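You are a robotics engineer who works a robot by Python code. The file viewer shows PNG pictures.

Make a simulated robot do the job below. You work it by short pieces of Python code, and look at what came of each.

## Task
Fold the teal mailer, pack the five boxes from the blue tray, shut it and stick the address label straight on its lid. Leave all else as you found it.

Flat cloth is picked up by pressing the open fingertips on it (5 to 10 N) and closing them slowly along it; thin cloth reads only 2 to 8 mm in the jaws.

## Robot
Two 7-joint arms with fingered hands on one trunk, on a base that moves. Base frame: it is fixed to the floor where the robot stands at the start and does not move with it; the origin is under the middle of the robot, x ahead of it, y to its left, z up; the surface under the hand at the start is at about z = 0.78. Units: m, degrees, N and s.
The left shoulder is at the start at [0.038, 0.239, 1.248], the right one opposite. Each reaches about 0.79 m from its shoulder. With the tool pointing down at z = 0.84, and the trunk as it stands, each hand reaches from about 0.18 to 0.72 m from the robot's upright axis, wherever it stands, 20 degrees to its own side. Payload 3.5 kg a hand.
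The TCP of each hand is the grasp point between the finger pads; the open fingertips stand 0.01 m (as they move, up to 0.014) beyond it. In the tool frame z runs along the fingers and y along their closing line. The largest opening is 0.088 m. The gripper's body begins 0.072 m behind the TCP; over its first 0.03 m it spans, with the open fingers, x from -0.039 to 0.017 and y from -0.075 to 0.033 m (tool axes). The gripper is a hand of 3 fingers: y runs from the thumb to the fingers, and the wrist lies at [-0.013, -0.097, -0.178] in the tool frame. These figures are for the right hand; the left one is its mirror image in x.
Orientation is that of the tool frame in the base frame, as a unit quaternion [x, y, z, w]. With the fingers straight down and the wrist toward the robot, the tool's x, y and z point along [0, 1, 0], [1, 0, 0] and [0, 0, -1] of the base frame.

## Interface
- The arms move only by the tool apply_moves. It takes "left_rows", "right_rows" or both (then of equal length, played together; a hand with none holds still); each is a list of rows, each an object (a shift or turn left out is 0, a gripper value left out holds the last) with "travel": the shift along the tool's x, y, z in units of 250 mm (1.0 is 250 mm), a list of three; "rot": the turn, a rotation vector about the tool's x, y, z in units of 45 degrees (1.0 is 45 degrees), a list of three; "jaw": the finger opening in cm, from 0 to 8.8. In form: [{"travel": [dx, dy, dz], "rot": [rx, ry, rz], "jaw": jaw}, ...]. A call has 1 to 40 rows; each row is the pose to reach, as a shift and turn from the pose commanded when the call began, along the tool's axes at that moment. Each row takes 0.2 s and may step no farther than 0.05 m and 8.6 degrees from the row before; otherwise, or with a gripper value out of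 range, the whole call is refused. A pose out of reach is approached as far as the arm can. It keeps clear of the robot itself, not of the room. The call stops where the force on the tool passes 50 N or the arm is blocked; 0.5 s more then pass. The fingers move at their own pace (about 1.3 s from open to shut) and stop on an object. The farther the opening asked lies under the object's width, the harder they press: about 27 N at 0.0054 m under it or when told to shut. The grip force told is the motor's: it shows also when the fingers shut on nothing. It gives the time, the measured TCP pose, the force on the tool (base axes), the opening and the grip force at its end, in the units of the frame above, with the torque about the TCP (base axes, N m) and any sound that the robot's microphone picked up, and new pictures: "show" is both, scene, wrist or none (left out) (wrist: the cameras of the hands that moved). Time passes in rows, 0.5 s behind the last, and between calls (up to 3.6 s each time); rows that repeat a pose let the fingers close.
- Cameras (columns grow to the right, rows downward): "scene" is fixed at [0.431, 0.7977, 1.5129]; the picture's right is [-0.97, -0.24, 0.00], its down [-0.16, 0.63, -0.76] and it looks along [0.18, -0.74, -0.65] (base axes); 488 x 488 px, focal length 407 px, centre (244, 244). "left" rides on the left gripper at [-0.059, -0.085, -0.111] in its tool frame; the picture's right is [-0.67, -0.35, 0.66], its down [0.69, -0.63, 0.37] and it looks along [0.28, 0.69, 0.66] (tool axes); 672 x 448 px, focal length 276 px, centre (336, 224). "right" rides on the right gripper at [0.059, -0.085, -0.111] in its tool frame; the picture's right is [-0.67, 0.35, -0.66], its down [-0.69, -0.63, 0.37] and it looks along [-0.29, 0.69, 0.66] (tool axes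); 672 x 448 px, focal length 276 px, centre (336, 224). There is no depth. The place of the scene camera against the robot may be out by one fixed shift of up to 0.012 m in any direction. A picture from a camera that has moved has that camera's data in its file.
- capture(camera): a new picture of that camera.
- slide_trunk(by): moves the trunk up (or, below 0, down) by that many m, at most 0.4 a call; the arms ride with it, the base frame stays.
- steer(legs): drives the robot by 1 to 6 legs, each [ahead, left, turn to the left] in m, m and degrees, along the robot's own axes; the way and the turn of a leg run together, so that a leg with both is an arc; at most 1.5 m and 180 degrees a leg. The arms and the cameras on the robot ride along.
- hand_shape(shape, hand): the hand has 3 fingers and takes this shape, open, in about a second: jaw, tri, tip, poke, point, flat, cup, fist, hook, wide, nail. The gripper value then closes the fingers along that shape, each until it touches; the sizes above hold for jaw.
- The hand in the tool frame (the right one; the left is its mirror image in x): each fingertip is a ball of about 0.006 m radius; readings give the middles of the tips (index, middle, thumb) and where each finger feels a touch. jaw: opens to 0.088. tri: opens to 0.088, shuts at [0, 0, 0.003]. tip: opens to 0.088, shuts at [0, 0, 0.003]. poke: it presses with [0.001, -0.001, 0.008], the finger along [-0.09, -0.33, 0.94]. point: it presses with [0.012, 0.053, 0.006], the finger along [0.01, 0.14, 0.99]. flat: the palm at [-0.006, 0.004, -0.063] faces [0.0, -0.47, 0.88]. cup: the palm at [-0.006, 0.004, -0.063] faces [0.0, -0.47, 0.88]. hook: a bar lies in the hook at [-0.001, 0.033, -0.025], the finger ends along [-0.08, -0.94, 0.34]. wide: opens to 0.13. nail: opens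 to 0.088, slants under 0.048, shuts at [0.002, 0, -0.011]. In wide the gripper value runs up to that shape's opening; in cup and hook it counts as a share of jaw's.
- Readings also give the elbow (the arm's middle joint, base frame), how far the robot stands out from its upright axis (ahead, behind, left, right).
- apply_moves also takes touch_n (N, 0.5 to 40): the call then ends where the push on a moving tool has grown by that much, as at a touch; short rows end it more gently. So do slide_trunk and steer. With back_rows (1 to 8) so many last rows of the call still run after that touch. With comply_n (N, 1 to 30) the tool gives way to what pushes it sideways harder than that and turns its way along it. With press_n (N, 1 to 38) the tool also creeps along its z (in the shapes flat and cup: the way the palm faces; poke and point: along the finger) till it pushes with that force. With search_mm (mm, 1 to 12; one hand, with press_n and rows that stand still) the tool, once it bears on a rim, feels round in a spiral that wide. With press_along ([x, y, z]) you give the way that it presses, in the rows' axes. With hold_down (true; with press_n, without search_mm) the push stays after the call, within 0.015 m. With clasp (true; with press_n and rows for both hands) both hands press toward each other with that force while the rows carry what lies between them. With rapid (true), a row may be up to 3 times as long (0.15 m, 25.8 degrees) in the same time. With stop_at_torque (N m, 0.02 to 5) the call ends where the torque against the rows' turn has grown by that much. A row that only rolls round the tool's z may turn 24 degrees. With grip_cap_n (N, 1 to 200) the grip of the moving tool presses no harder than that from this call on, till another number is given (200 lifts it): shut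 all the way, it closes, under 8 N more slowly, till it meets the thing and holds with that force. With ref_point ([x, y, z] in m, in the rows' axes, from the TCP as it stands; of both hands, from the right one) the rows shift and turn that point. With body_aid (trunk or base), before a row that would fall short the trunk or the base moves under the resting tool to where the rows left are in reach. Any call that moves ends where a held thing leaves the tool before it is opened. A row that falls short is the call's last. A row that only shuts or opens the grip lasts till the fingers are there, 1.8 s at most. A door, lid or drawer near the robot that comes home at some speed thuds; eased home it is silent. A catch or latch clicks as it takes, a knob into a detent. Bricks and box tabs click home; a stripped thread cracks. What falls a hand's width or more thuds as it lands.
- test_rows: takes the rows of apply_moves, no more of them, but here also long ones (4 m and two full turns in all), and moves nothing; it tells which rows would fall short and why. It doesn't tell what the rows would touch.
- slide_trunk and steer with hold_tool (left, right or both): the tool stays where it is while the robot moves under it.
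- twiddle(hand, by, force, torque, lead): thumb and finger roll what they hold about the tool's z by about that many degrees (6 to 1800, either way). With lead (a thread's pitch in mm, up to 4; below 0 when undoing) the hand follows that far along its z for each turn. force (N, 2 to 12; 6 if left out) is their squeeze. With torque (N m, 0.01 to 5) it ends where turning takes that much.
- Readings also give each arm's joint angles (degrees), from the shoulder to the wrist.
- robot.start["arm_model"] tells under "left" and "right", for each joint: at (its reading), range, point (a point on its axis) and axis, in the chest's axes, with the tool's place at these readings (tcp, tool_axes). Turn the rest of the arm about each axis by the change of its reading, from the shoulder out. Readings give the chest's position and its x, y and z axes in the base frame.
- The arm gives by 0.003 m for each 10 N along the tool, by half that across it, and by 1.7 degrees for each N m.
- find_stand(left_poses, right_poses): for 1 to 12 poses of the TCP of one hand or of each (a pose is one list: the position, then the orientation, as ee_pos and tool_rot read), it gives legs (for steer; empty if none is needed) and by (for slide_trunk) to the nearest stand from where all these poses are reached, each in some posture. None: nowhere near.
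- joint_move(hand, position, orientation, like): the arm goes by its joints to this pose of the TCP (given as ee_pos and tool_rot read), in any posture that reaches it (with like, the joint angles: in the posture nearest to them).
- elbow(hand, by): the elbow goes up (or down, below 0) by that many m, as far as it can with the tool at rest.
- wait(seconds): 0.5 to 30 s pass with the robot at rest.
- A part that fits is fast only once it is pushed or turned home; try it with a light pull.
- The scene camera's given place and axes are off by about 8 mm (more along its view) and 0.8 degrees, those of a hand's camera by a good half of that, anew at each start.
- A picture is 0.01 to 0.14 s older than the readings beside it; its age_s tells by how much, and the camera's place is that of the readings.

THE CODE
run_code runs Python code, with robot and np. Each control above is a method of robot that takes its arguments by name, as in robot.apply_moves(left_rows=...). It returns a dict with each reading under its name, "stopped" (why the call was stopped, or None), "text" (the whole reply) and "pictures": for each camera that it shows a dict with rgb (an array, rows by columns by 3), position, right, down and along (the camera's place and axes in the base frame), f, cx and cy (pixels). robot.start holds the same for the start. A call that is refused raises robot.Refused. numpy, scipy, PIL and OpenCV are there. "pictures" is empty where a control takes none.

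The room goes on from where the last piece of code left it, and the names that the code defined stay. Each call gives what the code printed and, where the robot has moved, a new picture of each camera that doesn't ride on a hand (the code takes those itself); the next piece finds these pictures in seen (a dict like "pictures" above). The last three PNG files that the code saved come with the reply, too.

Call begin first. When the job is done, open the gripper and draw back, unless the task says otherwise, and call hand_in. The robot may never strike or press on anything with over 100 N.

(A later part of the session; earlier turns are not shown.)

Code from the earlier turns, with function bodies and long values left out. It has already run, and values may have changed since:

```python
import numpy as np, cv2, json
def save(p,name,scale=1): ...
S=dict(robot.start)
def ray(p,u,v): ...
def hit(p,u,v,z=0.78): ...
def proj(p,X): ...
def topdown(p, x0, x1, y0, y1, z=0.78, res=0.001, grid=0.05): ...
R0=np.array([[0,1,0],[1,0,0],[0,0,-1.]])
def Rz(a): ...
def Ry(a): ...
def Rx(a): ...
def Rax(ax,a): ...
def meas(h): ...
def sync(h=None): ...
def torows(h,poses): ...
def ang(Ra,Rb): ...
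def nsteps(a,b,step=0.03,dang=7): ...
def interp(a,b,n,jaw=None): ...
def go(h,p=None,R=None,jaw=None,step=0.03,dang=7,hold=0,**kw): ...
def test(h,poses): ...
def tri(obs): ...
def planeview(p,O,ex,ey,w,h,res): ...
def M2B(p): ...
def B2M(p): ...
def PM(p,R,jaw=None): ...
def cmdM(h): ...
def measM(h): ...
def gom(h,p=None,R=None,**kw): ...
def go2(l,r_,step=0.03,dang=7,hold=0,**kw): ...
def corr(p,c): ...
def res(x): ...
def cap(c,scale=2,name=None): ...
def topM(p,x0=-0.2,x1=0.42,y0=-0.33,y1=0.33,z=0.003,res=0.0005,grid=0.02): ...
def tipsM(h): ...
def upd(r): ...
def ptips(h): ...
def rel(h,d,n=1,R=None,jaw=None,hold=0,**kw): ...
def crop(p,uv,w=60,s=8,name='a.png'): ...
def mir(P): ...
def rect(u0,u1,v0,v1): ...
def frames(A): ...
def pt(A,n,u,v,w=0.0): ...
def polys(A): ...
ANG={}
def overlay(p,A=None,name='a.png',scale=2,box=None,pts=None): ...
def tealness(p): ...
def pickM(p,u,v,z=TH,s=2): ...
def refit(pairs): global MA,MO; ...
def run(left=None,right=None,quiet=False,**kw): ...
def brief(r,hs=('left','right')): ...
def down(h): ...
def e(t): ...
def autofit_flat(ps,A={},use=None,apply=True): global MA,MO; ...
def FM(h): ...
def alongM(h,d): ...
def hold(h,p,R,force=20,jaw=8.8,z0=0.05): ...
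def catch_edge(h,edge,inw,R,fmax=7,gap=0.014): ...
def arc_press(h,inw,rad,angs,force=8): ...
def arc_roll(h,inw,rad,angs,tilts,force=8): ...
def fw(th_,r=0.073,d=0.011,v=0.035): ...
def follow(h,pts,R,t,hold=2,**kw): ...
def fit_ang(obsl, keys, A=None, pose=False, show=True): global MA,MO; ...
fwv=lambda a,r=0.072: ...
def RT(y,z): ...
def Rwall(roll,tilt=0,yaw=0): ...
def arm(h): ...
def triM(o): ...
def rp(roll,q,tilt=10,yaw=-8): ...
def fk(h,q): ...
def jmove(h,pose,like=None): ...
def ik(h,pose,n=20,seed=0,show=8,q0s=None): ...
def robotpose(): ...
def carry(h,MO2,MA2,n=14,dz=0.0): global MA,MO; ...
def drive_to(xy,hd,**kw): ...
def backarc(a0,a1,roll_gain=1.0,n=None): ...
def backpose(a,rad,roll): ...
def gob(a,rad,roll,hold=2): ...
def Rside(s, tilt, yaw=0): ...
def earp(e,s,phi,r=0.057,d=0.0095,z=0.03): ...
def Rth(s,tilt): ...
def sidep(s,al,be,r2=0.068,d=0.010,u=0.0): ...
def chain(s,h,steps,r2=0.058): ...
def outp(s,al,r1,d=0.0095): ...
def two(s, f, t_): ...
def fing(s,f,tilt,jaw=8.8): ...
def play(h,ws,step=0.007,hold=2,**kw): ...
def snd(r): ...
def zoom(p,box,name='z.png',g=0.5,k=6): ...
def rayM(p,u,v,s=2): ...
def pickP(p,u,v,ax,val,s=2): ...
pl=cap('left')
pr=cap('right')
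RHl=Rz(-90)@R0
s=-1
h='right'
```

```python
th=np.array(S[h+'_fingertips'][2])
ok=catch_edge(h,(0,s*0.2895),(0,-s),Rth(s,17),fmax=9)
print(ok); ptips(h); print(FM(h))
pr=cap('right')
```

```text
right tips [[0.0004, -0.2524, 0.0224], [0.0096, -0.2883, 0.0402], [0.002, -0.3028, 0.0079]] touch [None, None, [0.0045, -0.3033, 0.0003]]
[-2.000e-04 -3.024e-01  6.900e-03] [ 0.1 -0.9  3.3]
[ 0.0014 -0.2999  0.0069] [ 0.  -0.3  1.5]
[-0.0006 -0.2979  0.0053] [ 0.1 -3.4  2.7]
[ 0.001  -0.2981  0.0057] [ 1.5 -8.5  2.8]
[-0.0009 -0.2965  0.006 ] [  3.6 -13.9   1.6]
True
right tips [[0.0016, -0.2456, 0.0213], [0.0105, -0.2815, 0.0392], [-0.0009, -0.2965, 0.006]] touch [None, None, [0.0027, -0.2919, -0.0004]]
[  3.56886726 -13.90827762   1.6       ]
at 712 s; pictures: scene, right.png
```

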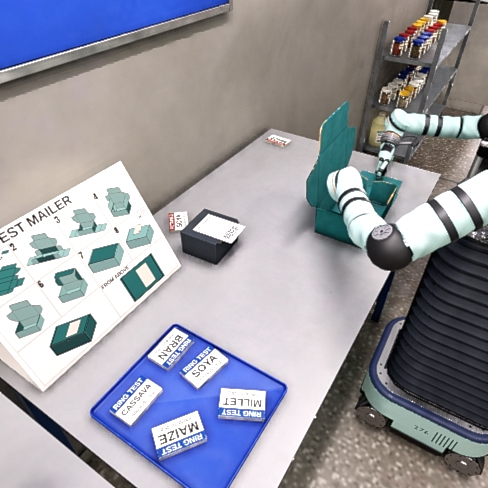

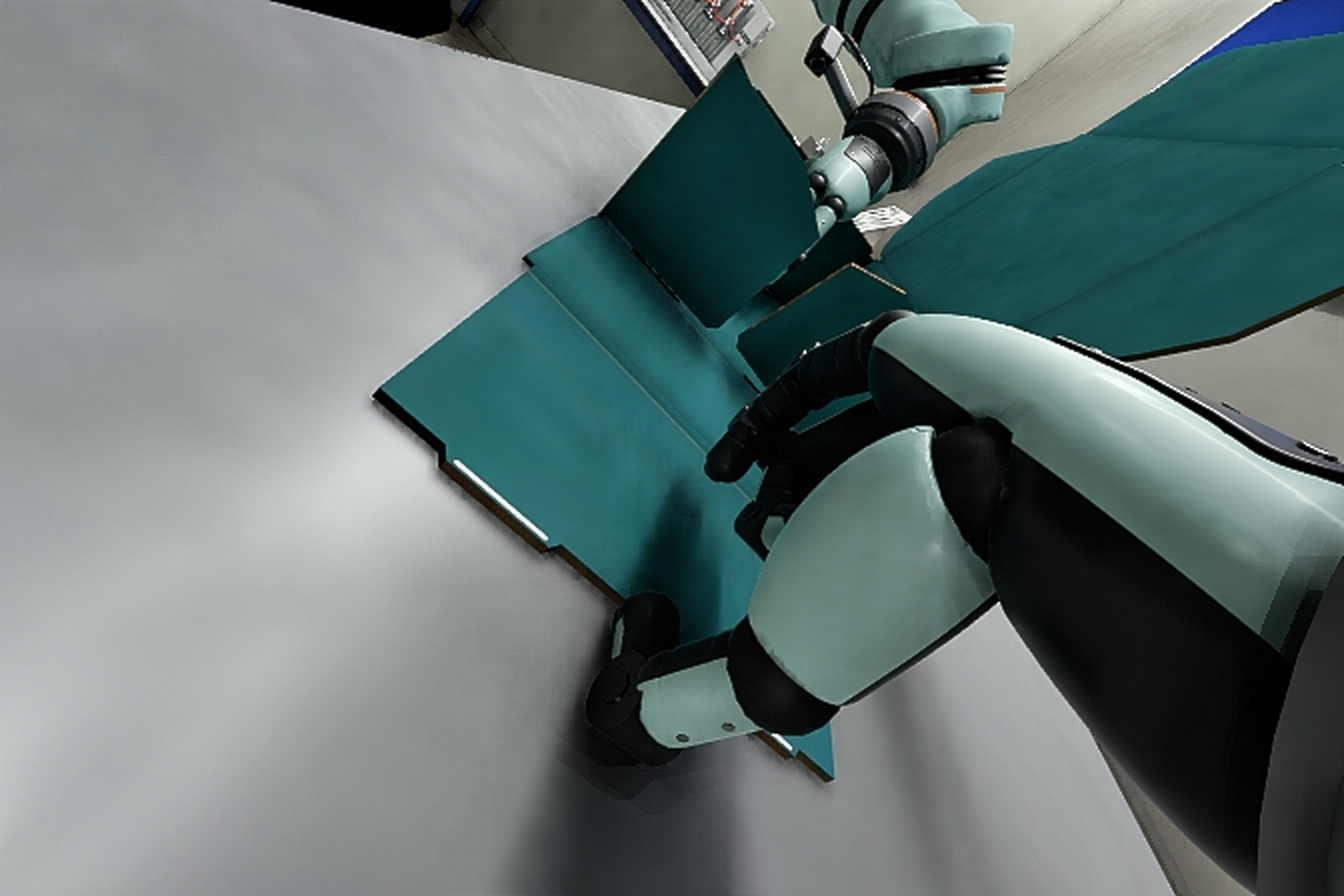

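```python
ok=arc_roll(h,(0,-s),0.083,[0,3,7,12,20,30,42,55],[4,8,8,3,0,0,0],force=12)
print(ok); ptips(h); print(FM(h))
pr=cap('right'); pl=cap('left')
```

```text
3 [-0.0019 -0.297   0.0098] [  1.7 -13.1   0.5] [None, None, [0.0003, -0.2905, 0.0052]]
7 [-0.0018 -0.2992  0.0155] [  1.8 -12.2   1.3] [None, None, [-0.0005, -0.2917, 0.0108]]
12 [-0.0028 -0.294   0.0239] [ -1.5 -11.    1.8] [None, None, [0.0008, -0.2876, 0.0196]]
20 [ 0.001  -0.2904  0.0325] [ -0.9 -10.3   2.5] [None, None, [0.0039, -0.2825, 0.0293]]
30 [-2.000e-04 -2.833e-01  4.490e-02] [ -1.7 -10.5   4.7] [None, None, [0.0028, -0.2754, 0.0427]]
42 [-0.0009 -0.272   0.0618] [-2.3 -9.   6.6] [None, None, [0.0018, -0.2644, 0.0595]]
55 [ 0.0007 -0.2555  0.0732] [-2.5 -7.5  9.1] [None, None, [0.0035, -0.2496, 0.0696]]
True
right tips [[0.0007, -0.2154, 0.1066], [0.0097, -0.2554, 0.1091], [0.0007, -0.2555, 0.0732]] touch [None, None, [0.0035, -0.2496, 0.0696]]
[-2.53316754 -7.53359557  9.09      ]
at 724 s; pictures: scene, right.png, left.png
```

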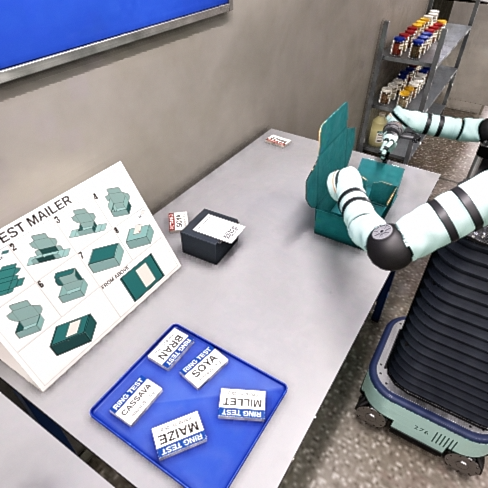

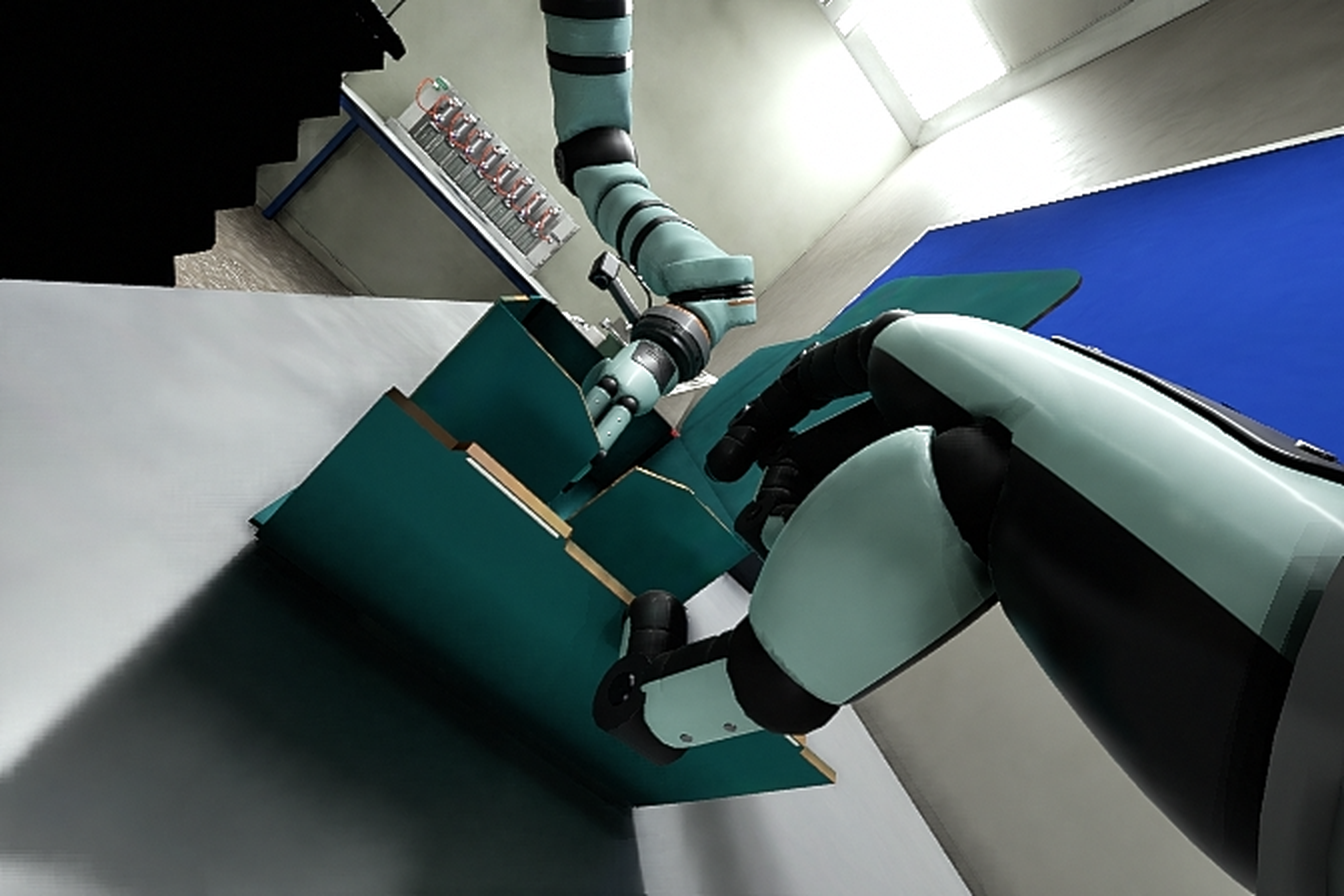

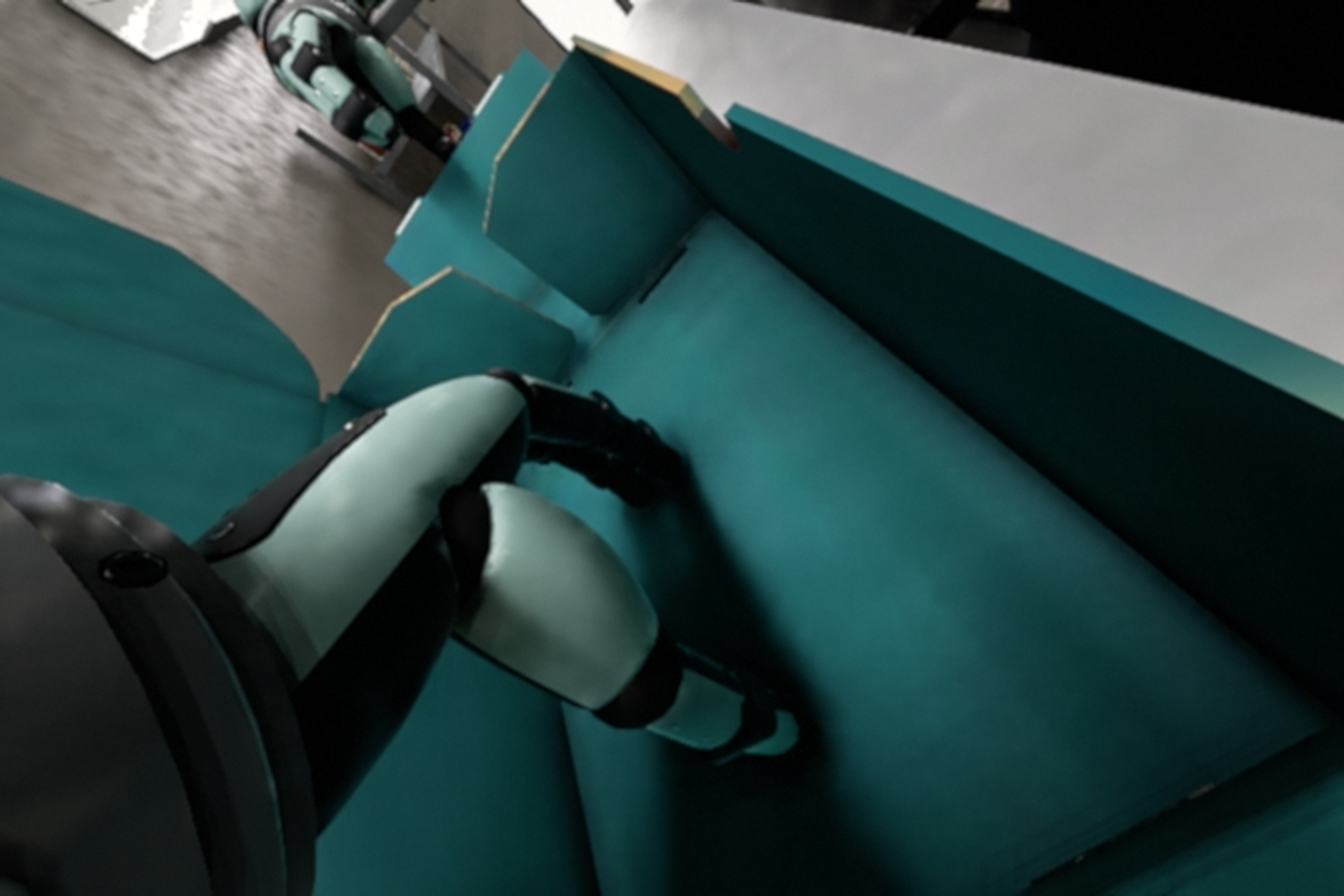

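```python
ok=arc_roll(h,(0,-s),0.083,[57,70,83],[0,0],force=9)
print(ok); ptips(h); print(FM(h))
ok=arc_roll(h,(0,-s),0.083,[83,95],[0],force=7)
print(ok); ptips(h); print(FM(h))
pr=cap('right'); pl=cap('left')
```

```text
70 [ 0.0007 -0.2381  0.0821] [-3.1 -4.3  8.2] [None, None, [0.0035, -0.2316, 0.0795]]
83 [-0.0005 -0.2176  0.0868] [-0.6 -2.1  7.4] [None, None, [0.0029, -0.211, 0.0844]]
True
right tips [[0.0006, -0.1767, 0.1212], [0.0099, -0.2167, 0.1235], [-0.0005, -0.2176, 0.0868]] touch [None, None, [0.0029, -0.211, 0.0844]]
[-0.62193217 -2.06373457  7.43      ]
95 [-0.0045 -0.2022  0.0778] [-0.7 -1.3  0.7] [None, None, [-0.001, -0.1946, 0.075]]
True
right tips [[-0.0, -0.161, 0.1112], [0.0092, -0.201, 0.1134], [-0.0045, -0.2022, 0.0778]] touch [None, None, [-0.001, -0.1946, 0.075]]
[-0.67046539 -1.33288265  0.68      ]
at 730 s; pictures: scene, right.png, left.png
```

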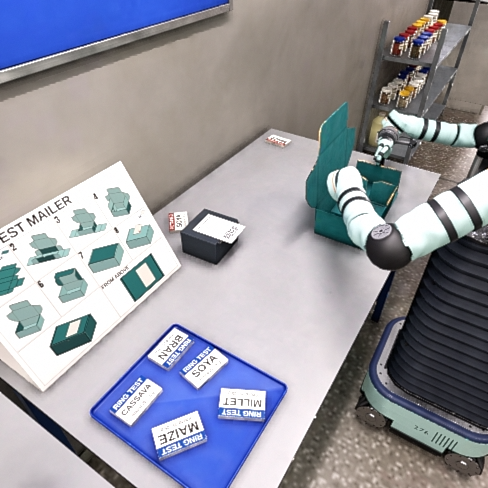

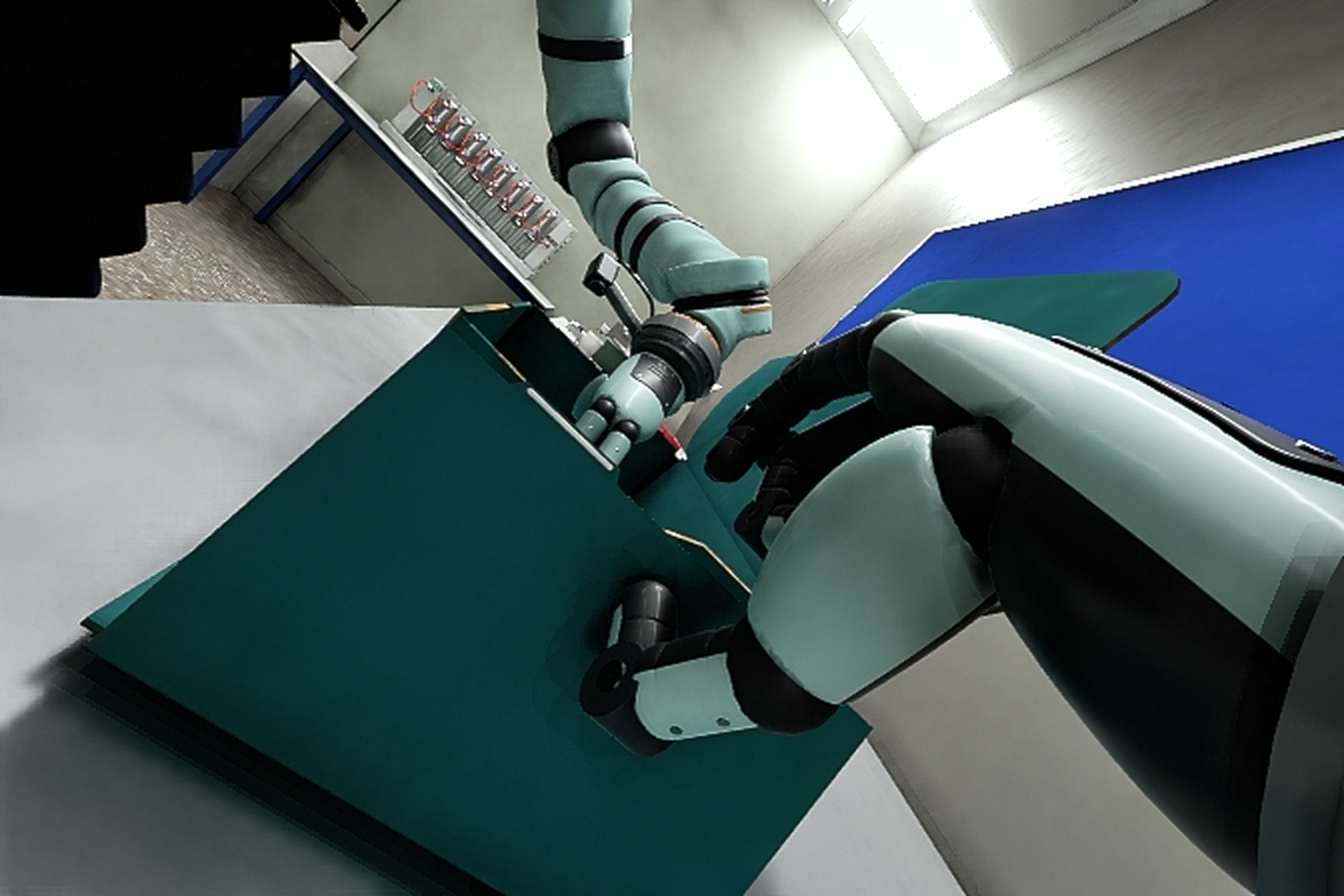

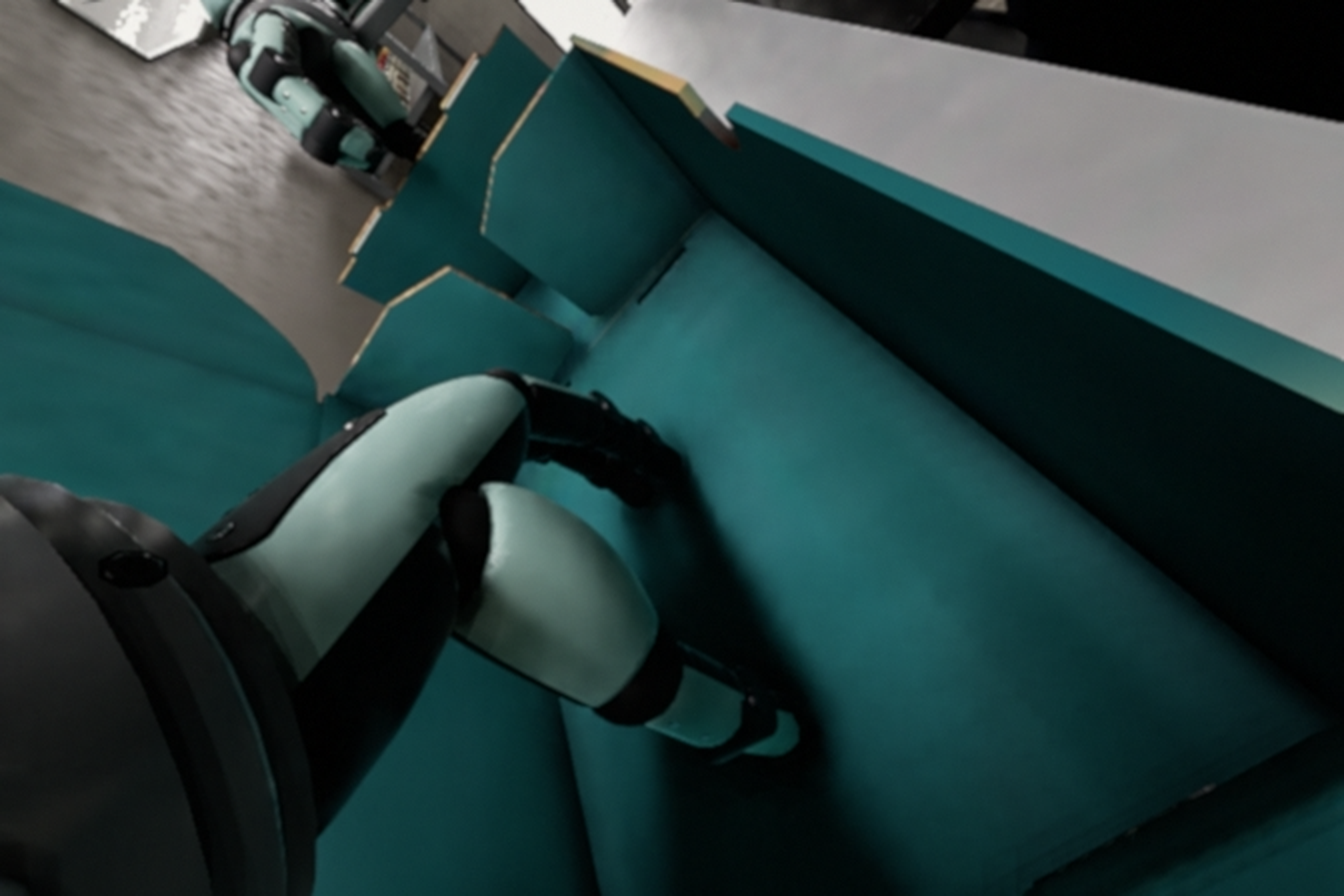

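```python
rel(h,[0,s*0.04,0.0],n=6,quiet=True); rel(h,[0,s*0.045,0.025],n=5,hold=1)
print(measM(h)); 
pr=cap('right'); pl=cap('left')
A=dict(ANG); A.update({'SR':0,'TR':25,'IR':30}); overlay(pr,A,'or.png'); overlay(pl,A,'ol.png')
```

```text
t=733.7 | R pM=[-0.0009, -0.257, 0.1106] FM=[0.1, 0.3, -0.8] w=0.0418 g=0.0 left_still pressing with: 26
(array([-0.00085143, -0.25695317,  0.1106    ]), array([[-9.99996510e-01, -1.79647215e-03, -1.93714044e-03],
       [-2.62147764e-03,  7.65787271e-01,  6.43088628e-01],
       [ 3.28146682e-04,  6.43091462e-01, -7.65789308e-01]]))
at 734 s; pictures: scene, left.png, or.png, ol.png
```

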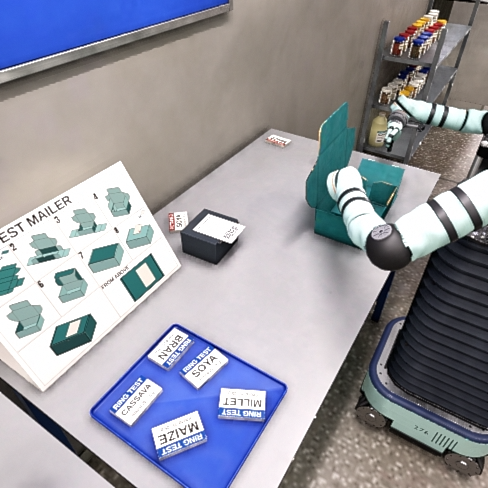

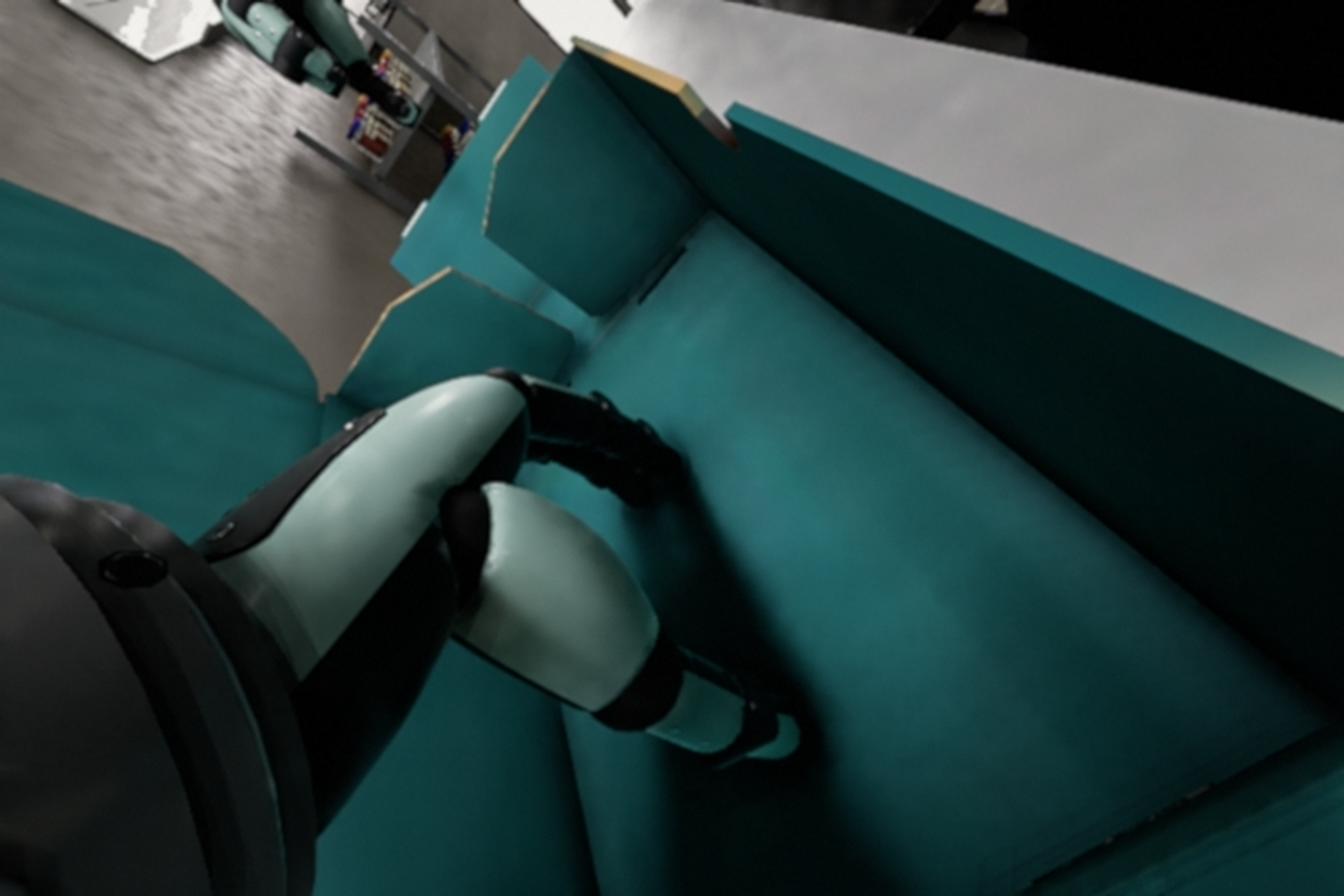

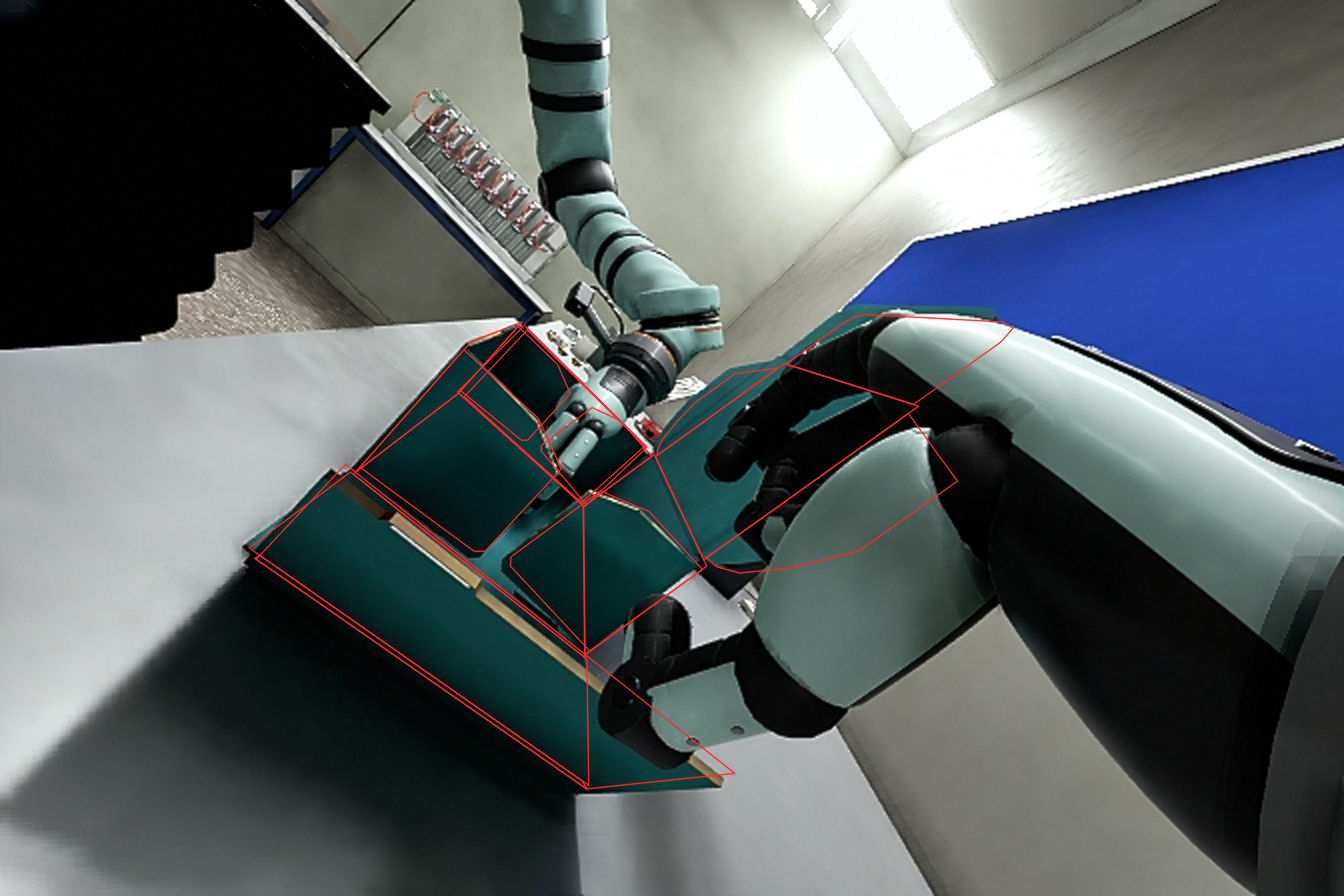

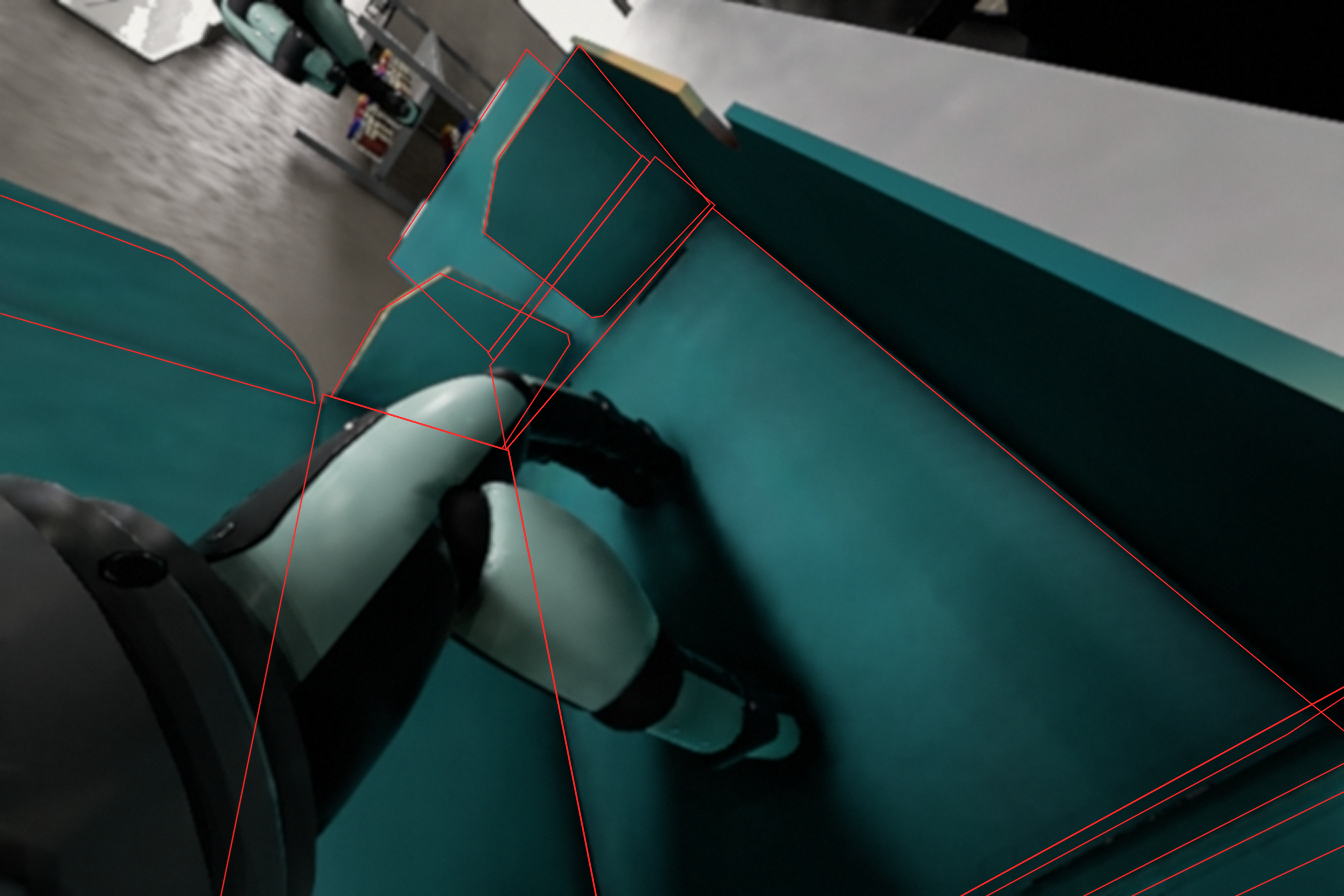

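```python
rel(h,[0,s*0.01,0.03],n=3,quiet=True)
upd(robot.hand_shape(shape='jaw',hand=h)); sync(h)
P=sidep(s,0,53,0.058,0.0015); R=Rth(s,32); print(P, R[:,2])
gom(h,P-0.045*R[:,2],R,jaw=3.5,hold=3)
gom(h,P,R,jaw=3.5,step=0.01,hold=1); ptips(h)
r=gom(h,P,R,jaw=0.0,hold=6,grip_cap_n=15); ptips(h)
pr=cap('right')
```

```text
[ 0.         -0.24331523  0.05176462] [ 1.17665714e-16  5.29919264e-01 -8.48048096e-01]
t=737.3 | R pM=[0.0002, -0.2672, 0.0896] FM=[-0.1, -0.1, -0.4] w=0.0338 g=0.0 left_still pressing with: 26
t=739.5 | R pM=[0.0008, -0.2439, 0.0525] FM=[0.2, 0.1, 0.0] w=0.0339 g=0.1 left_still pressing with: 26
right tips [[-0.0035, -0.2224, 0.0621], [0.0099, -0.2219, 0.0616], [0.0018, -0.2623, 0.0374]] touch None
t=742.8 | R pM=[-0.0004, -0.2426, 0.0517] FM=[0.5, -0.4, 0.4] w=0.0000 g=15.1 left_still pressing with: 26
right tips [[-0.0058, -0.2379, 0.0509], [0.0087, -0.236, 0.0506], [0.0001, -0.246, 0.0463]] touch [[-0.0055, -0.2407, 0.0496], [0.0084, -0.24, 0.0488], [0.0001, -0.2434, 0.0488]]
at 743 s; pictures: scene, right.png
```

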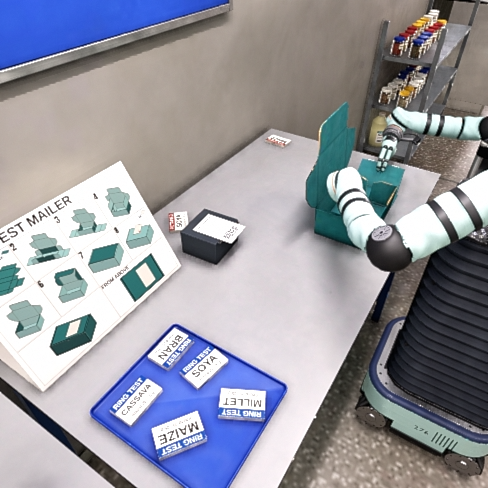

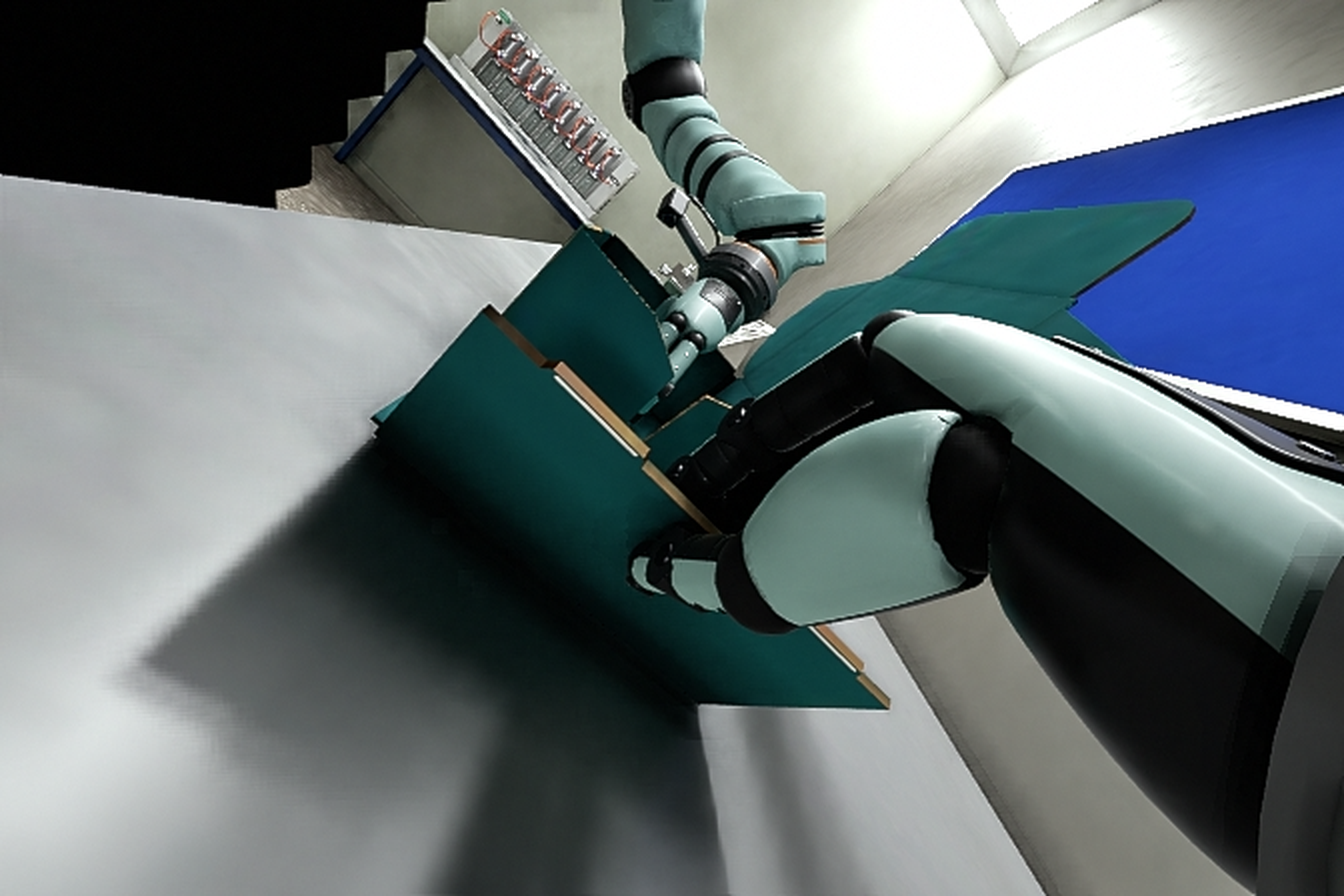

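```python
chain(s,h,[(10,54,26),(20,54,19),(30,54,12),(40,52,6),(50,50,0),(60,48,-6)])
ptips(h); print(FM(h))
pr=cap('right'); pl=cap('left')
```

```text
r [-0.0006 -0.1434  0.1391] F [-1.3 -0.7 -1.4] [[-0.0056, -0.1425, 0.1372], [0.008, -0.1425, 0.1363], [-0.0021, -0.1457, 0.1368]] []
right tips [[-0.0048, -0.1391, 0.135], [0.0083, -0.1386, 0.1347], [-0.0008, -0.1485, 0.1378]] touch [[-0.0056, -0.1425, 0.1372], [0.008, -0.1425, 0.1363], [-0.0021, -0.1457, 0.1368]]
[-1.30124989 -0.65478907 -1.42      ]
at 749 s; pictures: scene, right.png, left.png
```

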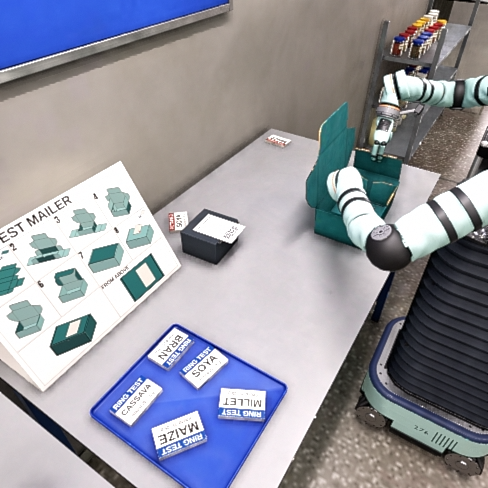

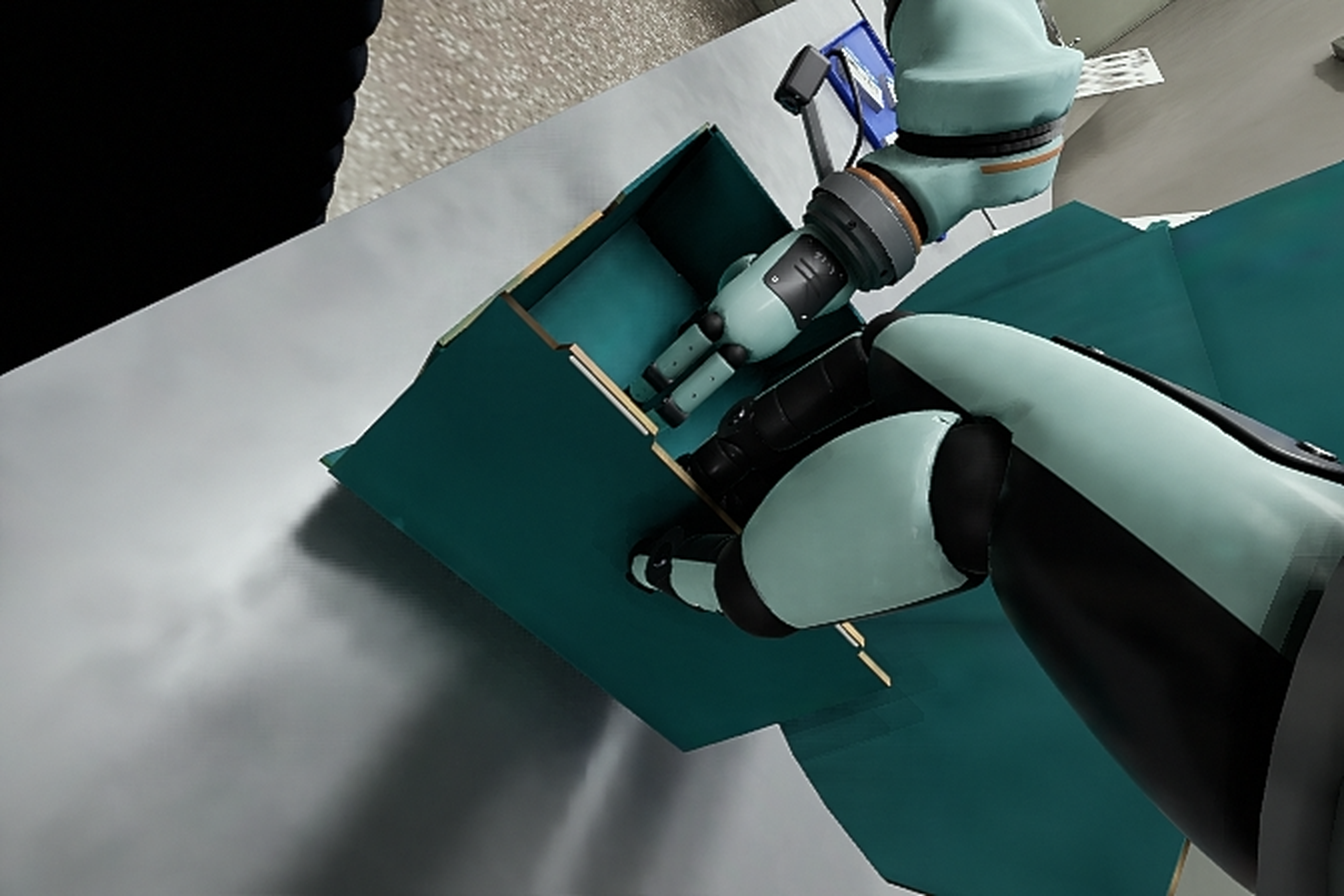

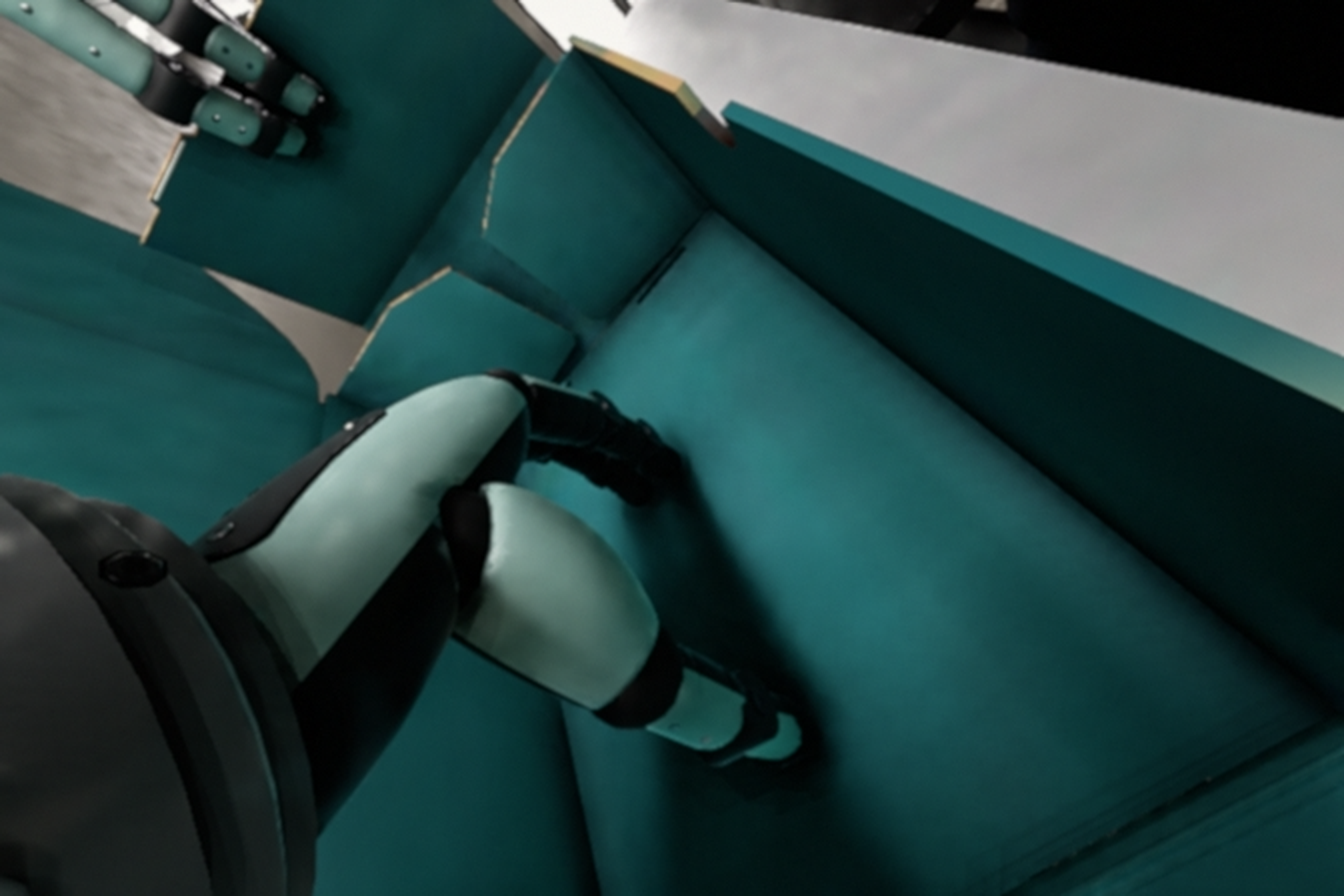

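```python
chain(s,h,[(70,50,-12),(80,52,-18),(86,54,-21)],r2=0.056)
ptips(h); print(FM(h))
pl=cap('left',name='l1.png')
chain(s,h,[(84,52,-22),(74,50,-19),(64,48,-14)],r2=0.056)
ptips(h); print(FM(h))
p,R=cmdM(h)[:2]
gom(h,p,R,jaw=3.5,hold=4); ptips(h)
gom(h,p-0.045*R[:,2],R,jaw=3.5,step=0.012,hold=1)
pr=cap('right'); pl=cap('left')
A=dict(ANG); A.update({'SR':59,'TR':20,'IR':21}); overlay(pr,A,'or.png'); overlay(pl,A,'ol.png')
```

```text
r [ 0.0008 -0.0778  0.1326] F [-2.3 -1.5  2.5] [[-0.0044, -0.0767, 0.1319], [0.0087, -0.0773, 0.1306], [-0.0002, -0.0813, 0.1293]] []
right tips [[-0.0034, -0.0747, 0.1275], [0.0094, -0.0757, 0.1276], [-0.0003, -0.0839, 0.1333]] touch [[-0.0044, -0.0767, 0.1319], [0.0087, -0.0773, 0.1306], [-0.0002, -0.0813, 0.1293]]
[-2.28476882 -1.54270264  2.48      ]
r [ 0.0004 -0.1349  0.1401] F [-1.   0.  -0.5] [[-0.0047, -0.1343, 0.1382], [0.0089, -0.1349, 0.1369], [-0.0004, -0.1372, 0.1369]] []
right tips [[-0.0045, -0.1312, 0.1368], [0.0081, -0.1323, 0.1362], [-0.0011, -0.1409, 0.1385]] touch [[-0.0047, -0.1343, 0.1382], [0.0089, -0.1349, 0.1369], [-0.0004, -0.1372, 0.1369]]
[-1.02141218  0.00414253 -0.48      ]
t=757.2 | R pM=[0.0001, -0.135, 0.1379] FM=[-0.2, -0.1, -0.1] w=0.0344 g=0.0 left_still pressing with: 26
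right tips [[-0.0049, -0.1127, 0.1283], [0.0091, -0.1124, 0.1286], [-0.0005, -0.1598, 0.1406]] touch None
t=758.4 | R pM=[-0.0011, -0.1228, 0.1809] FM=[0.4, -0.3, -0.3] w=0.0342 g=0.1 left_still pressing with: 26
at 758 s; pictures: scene, left.png, or.png, ol.png
```

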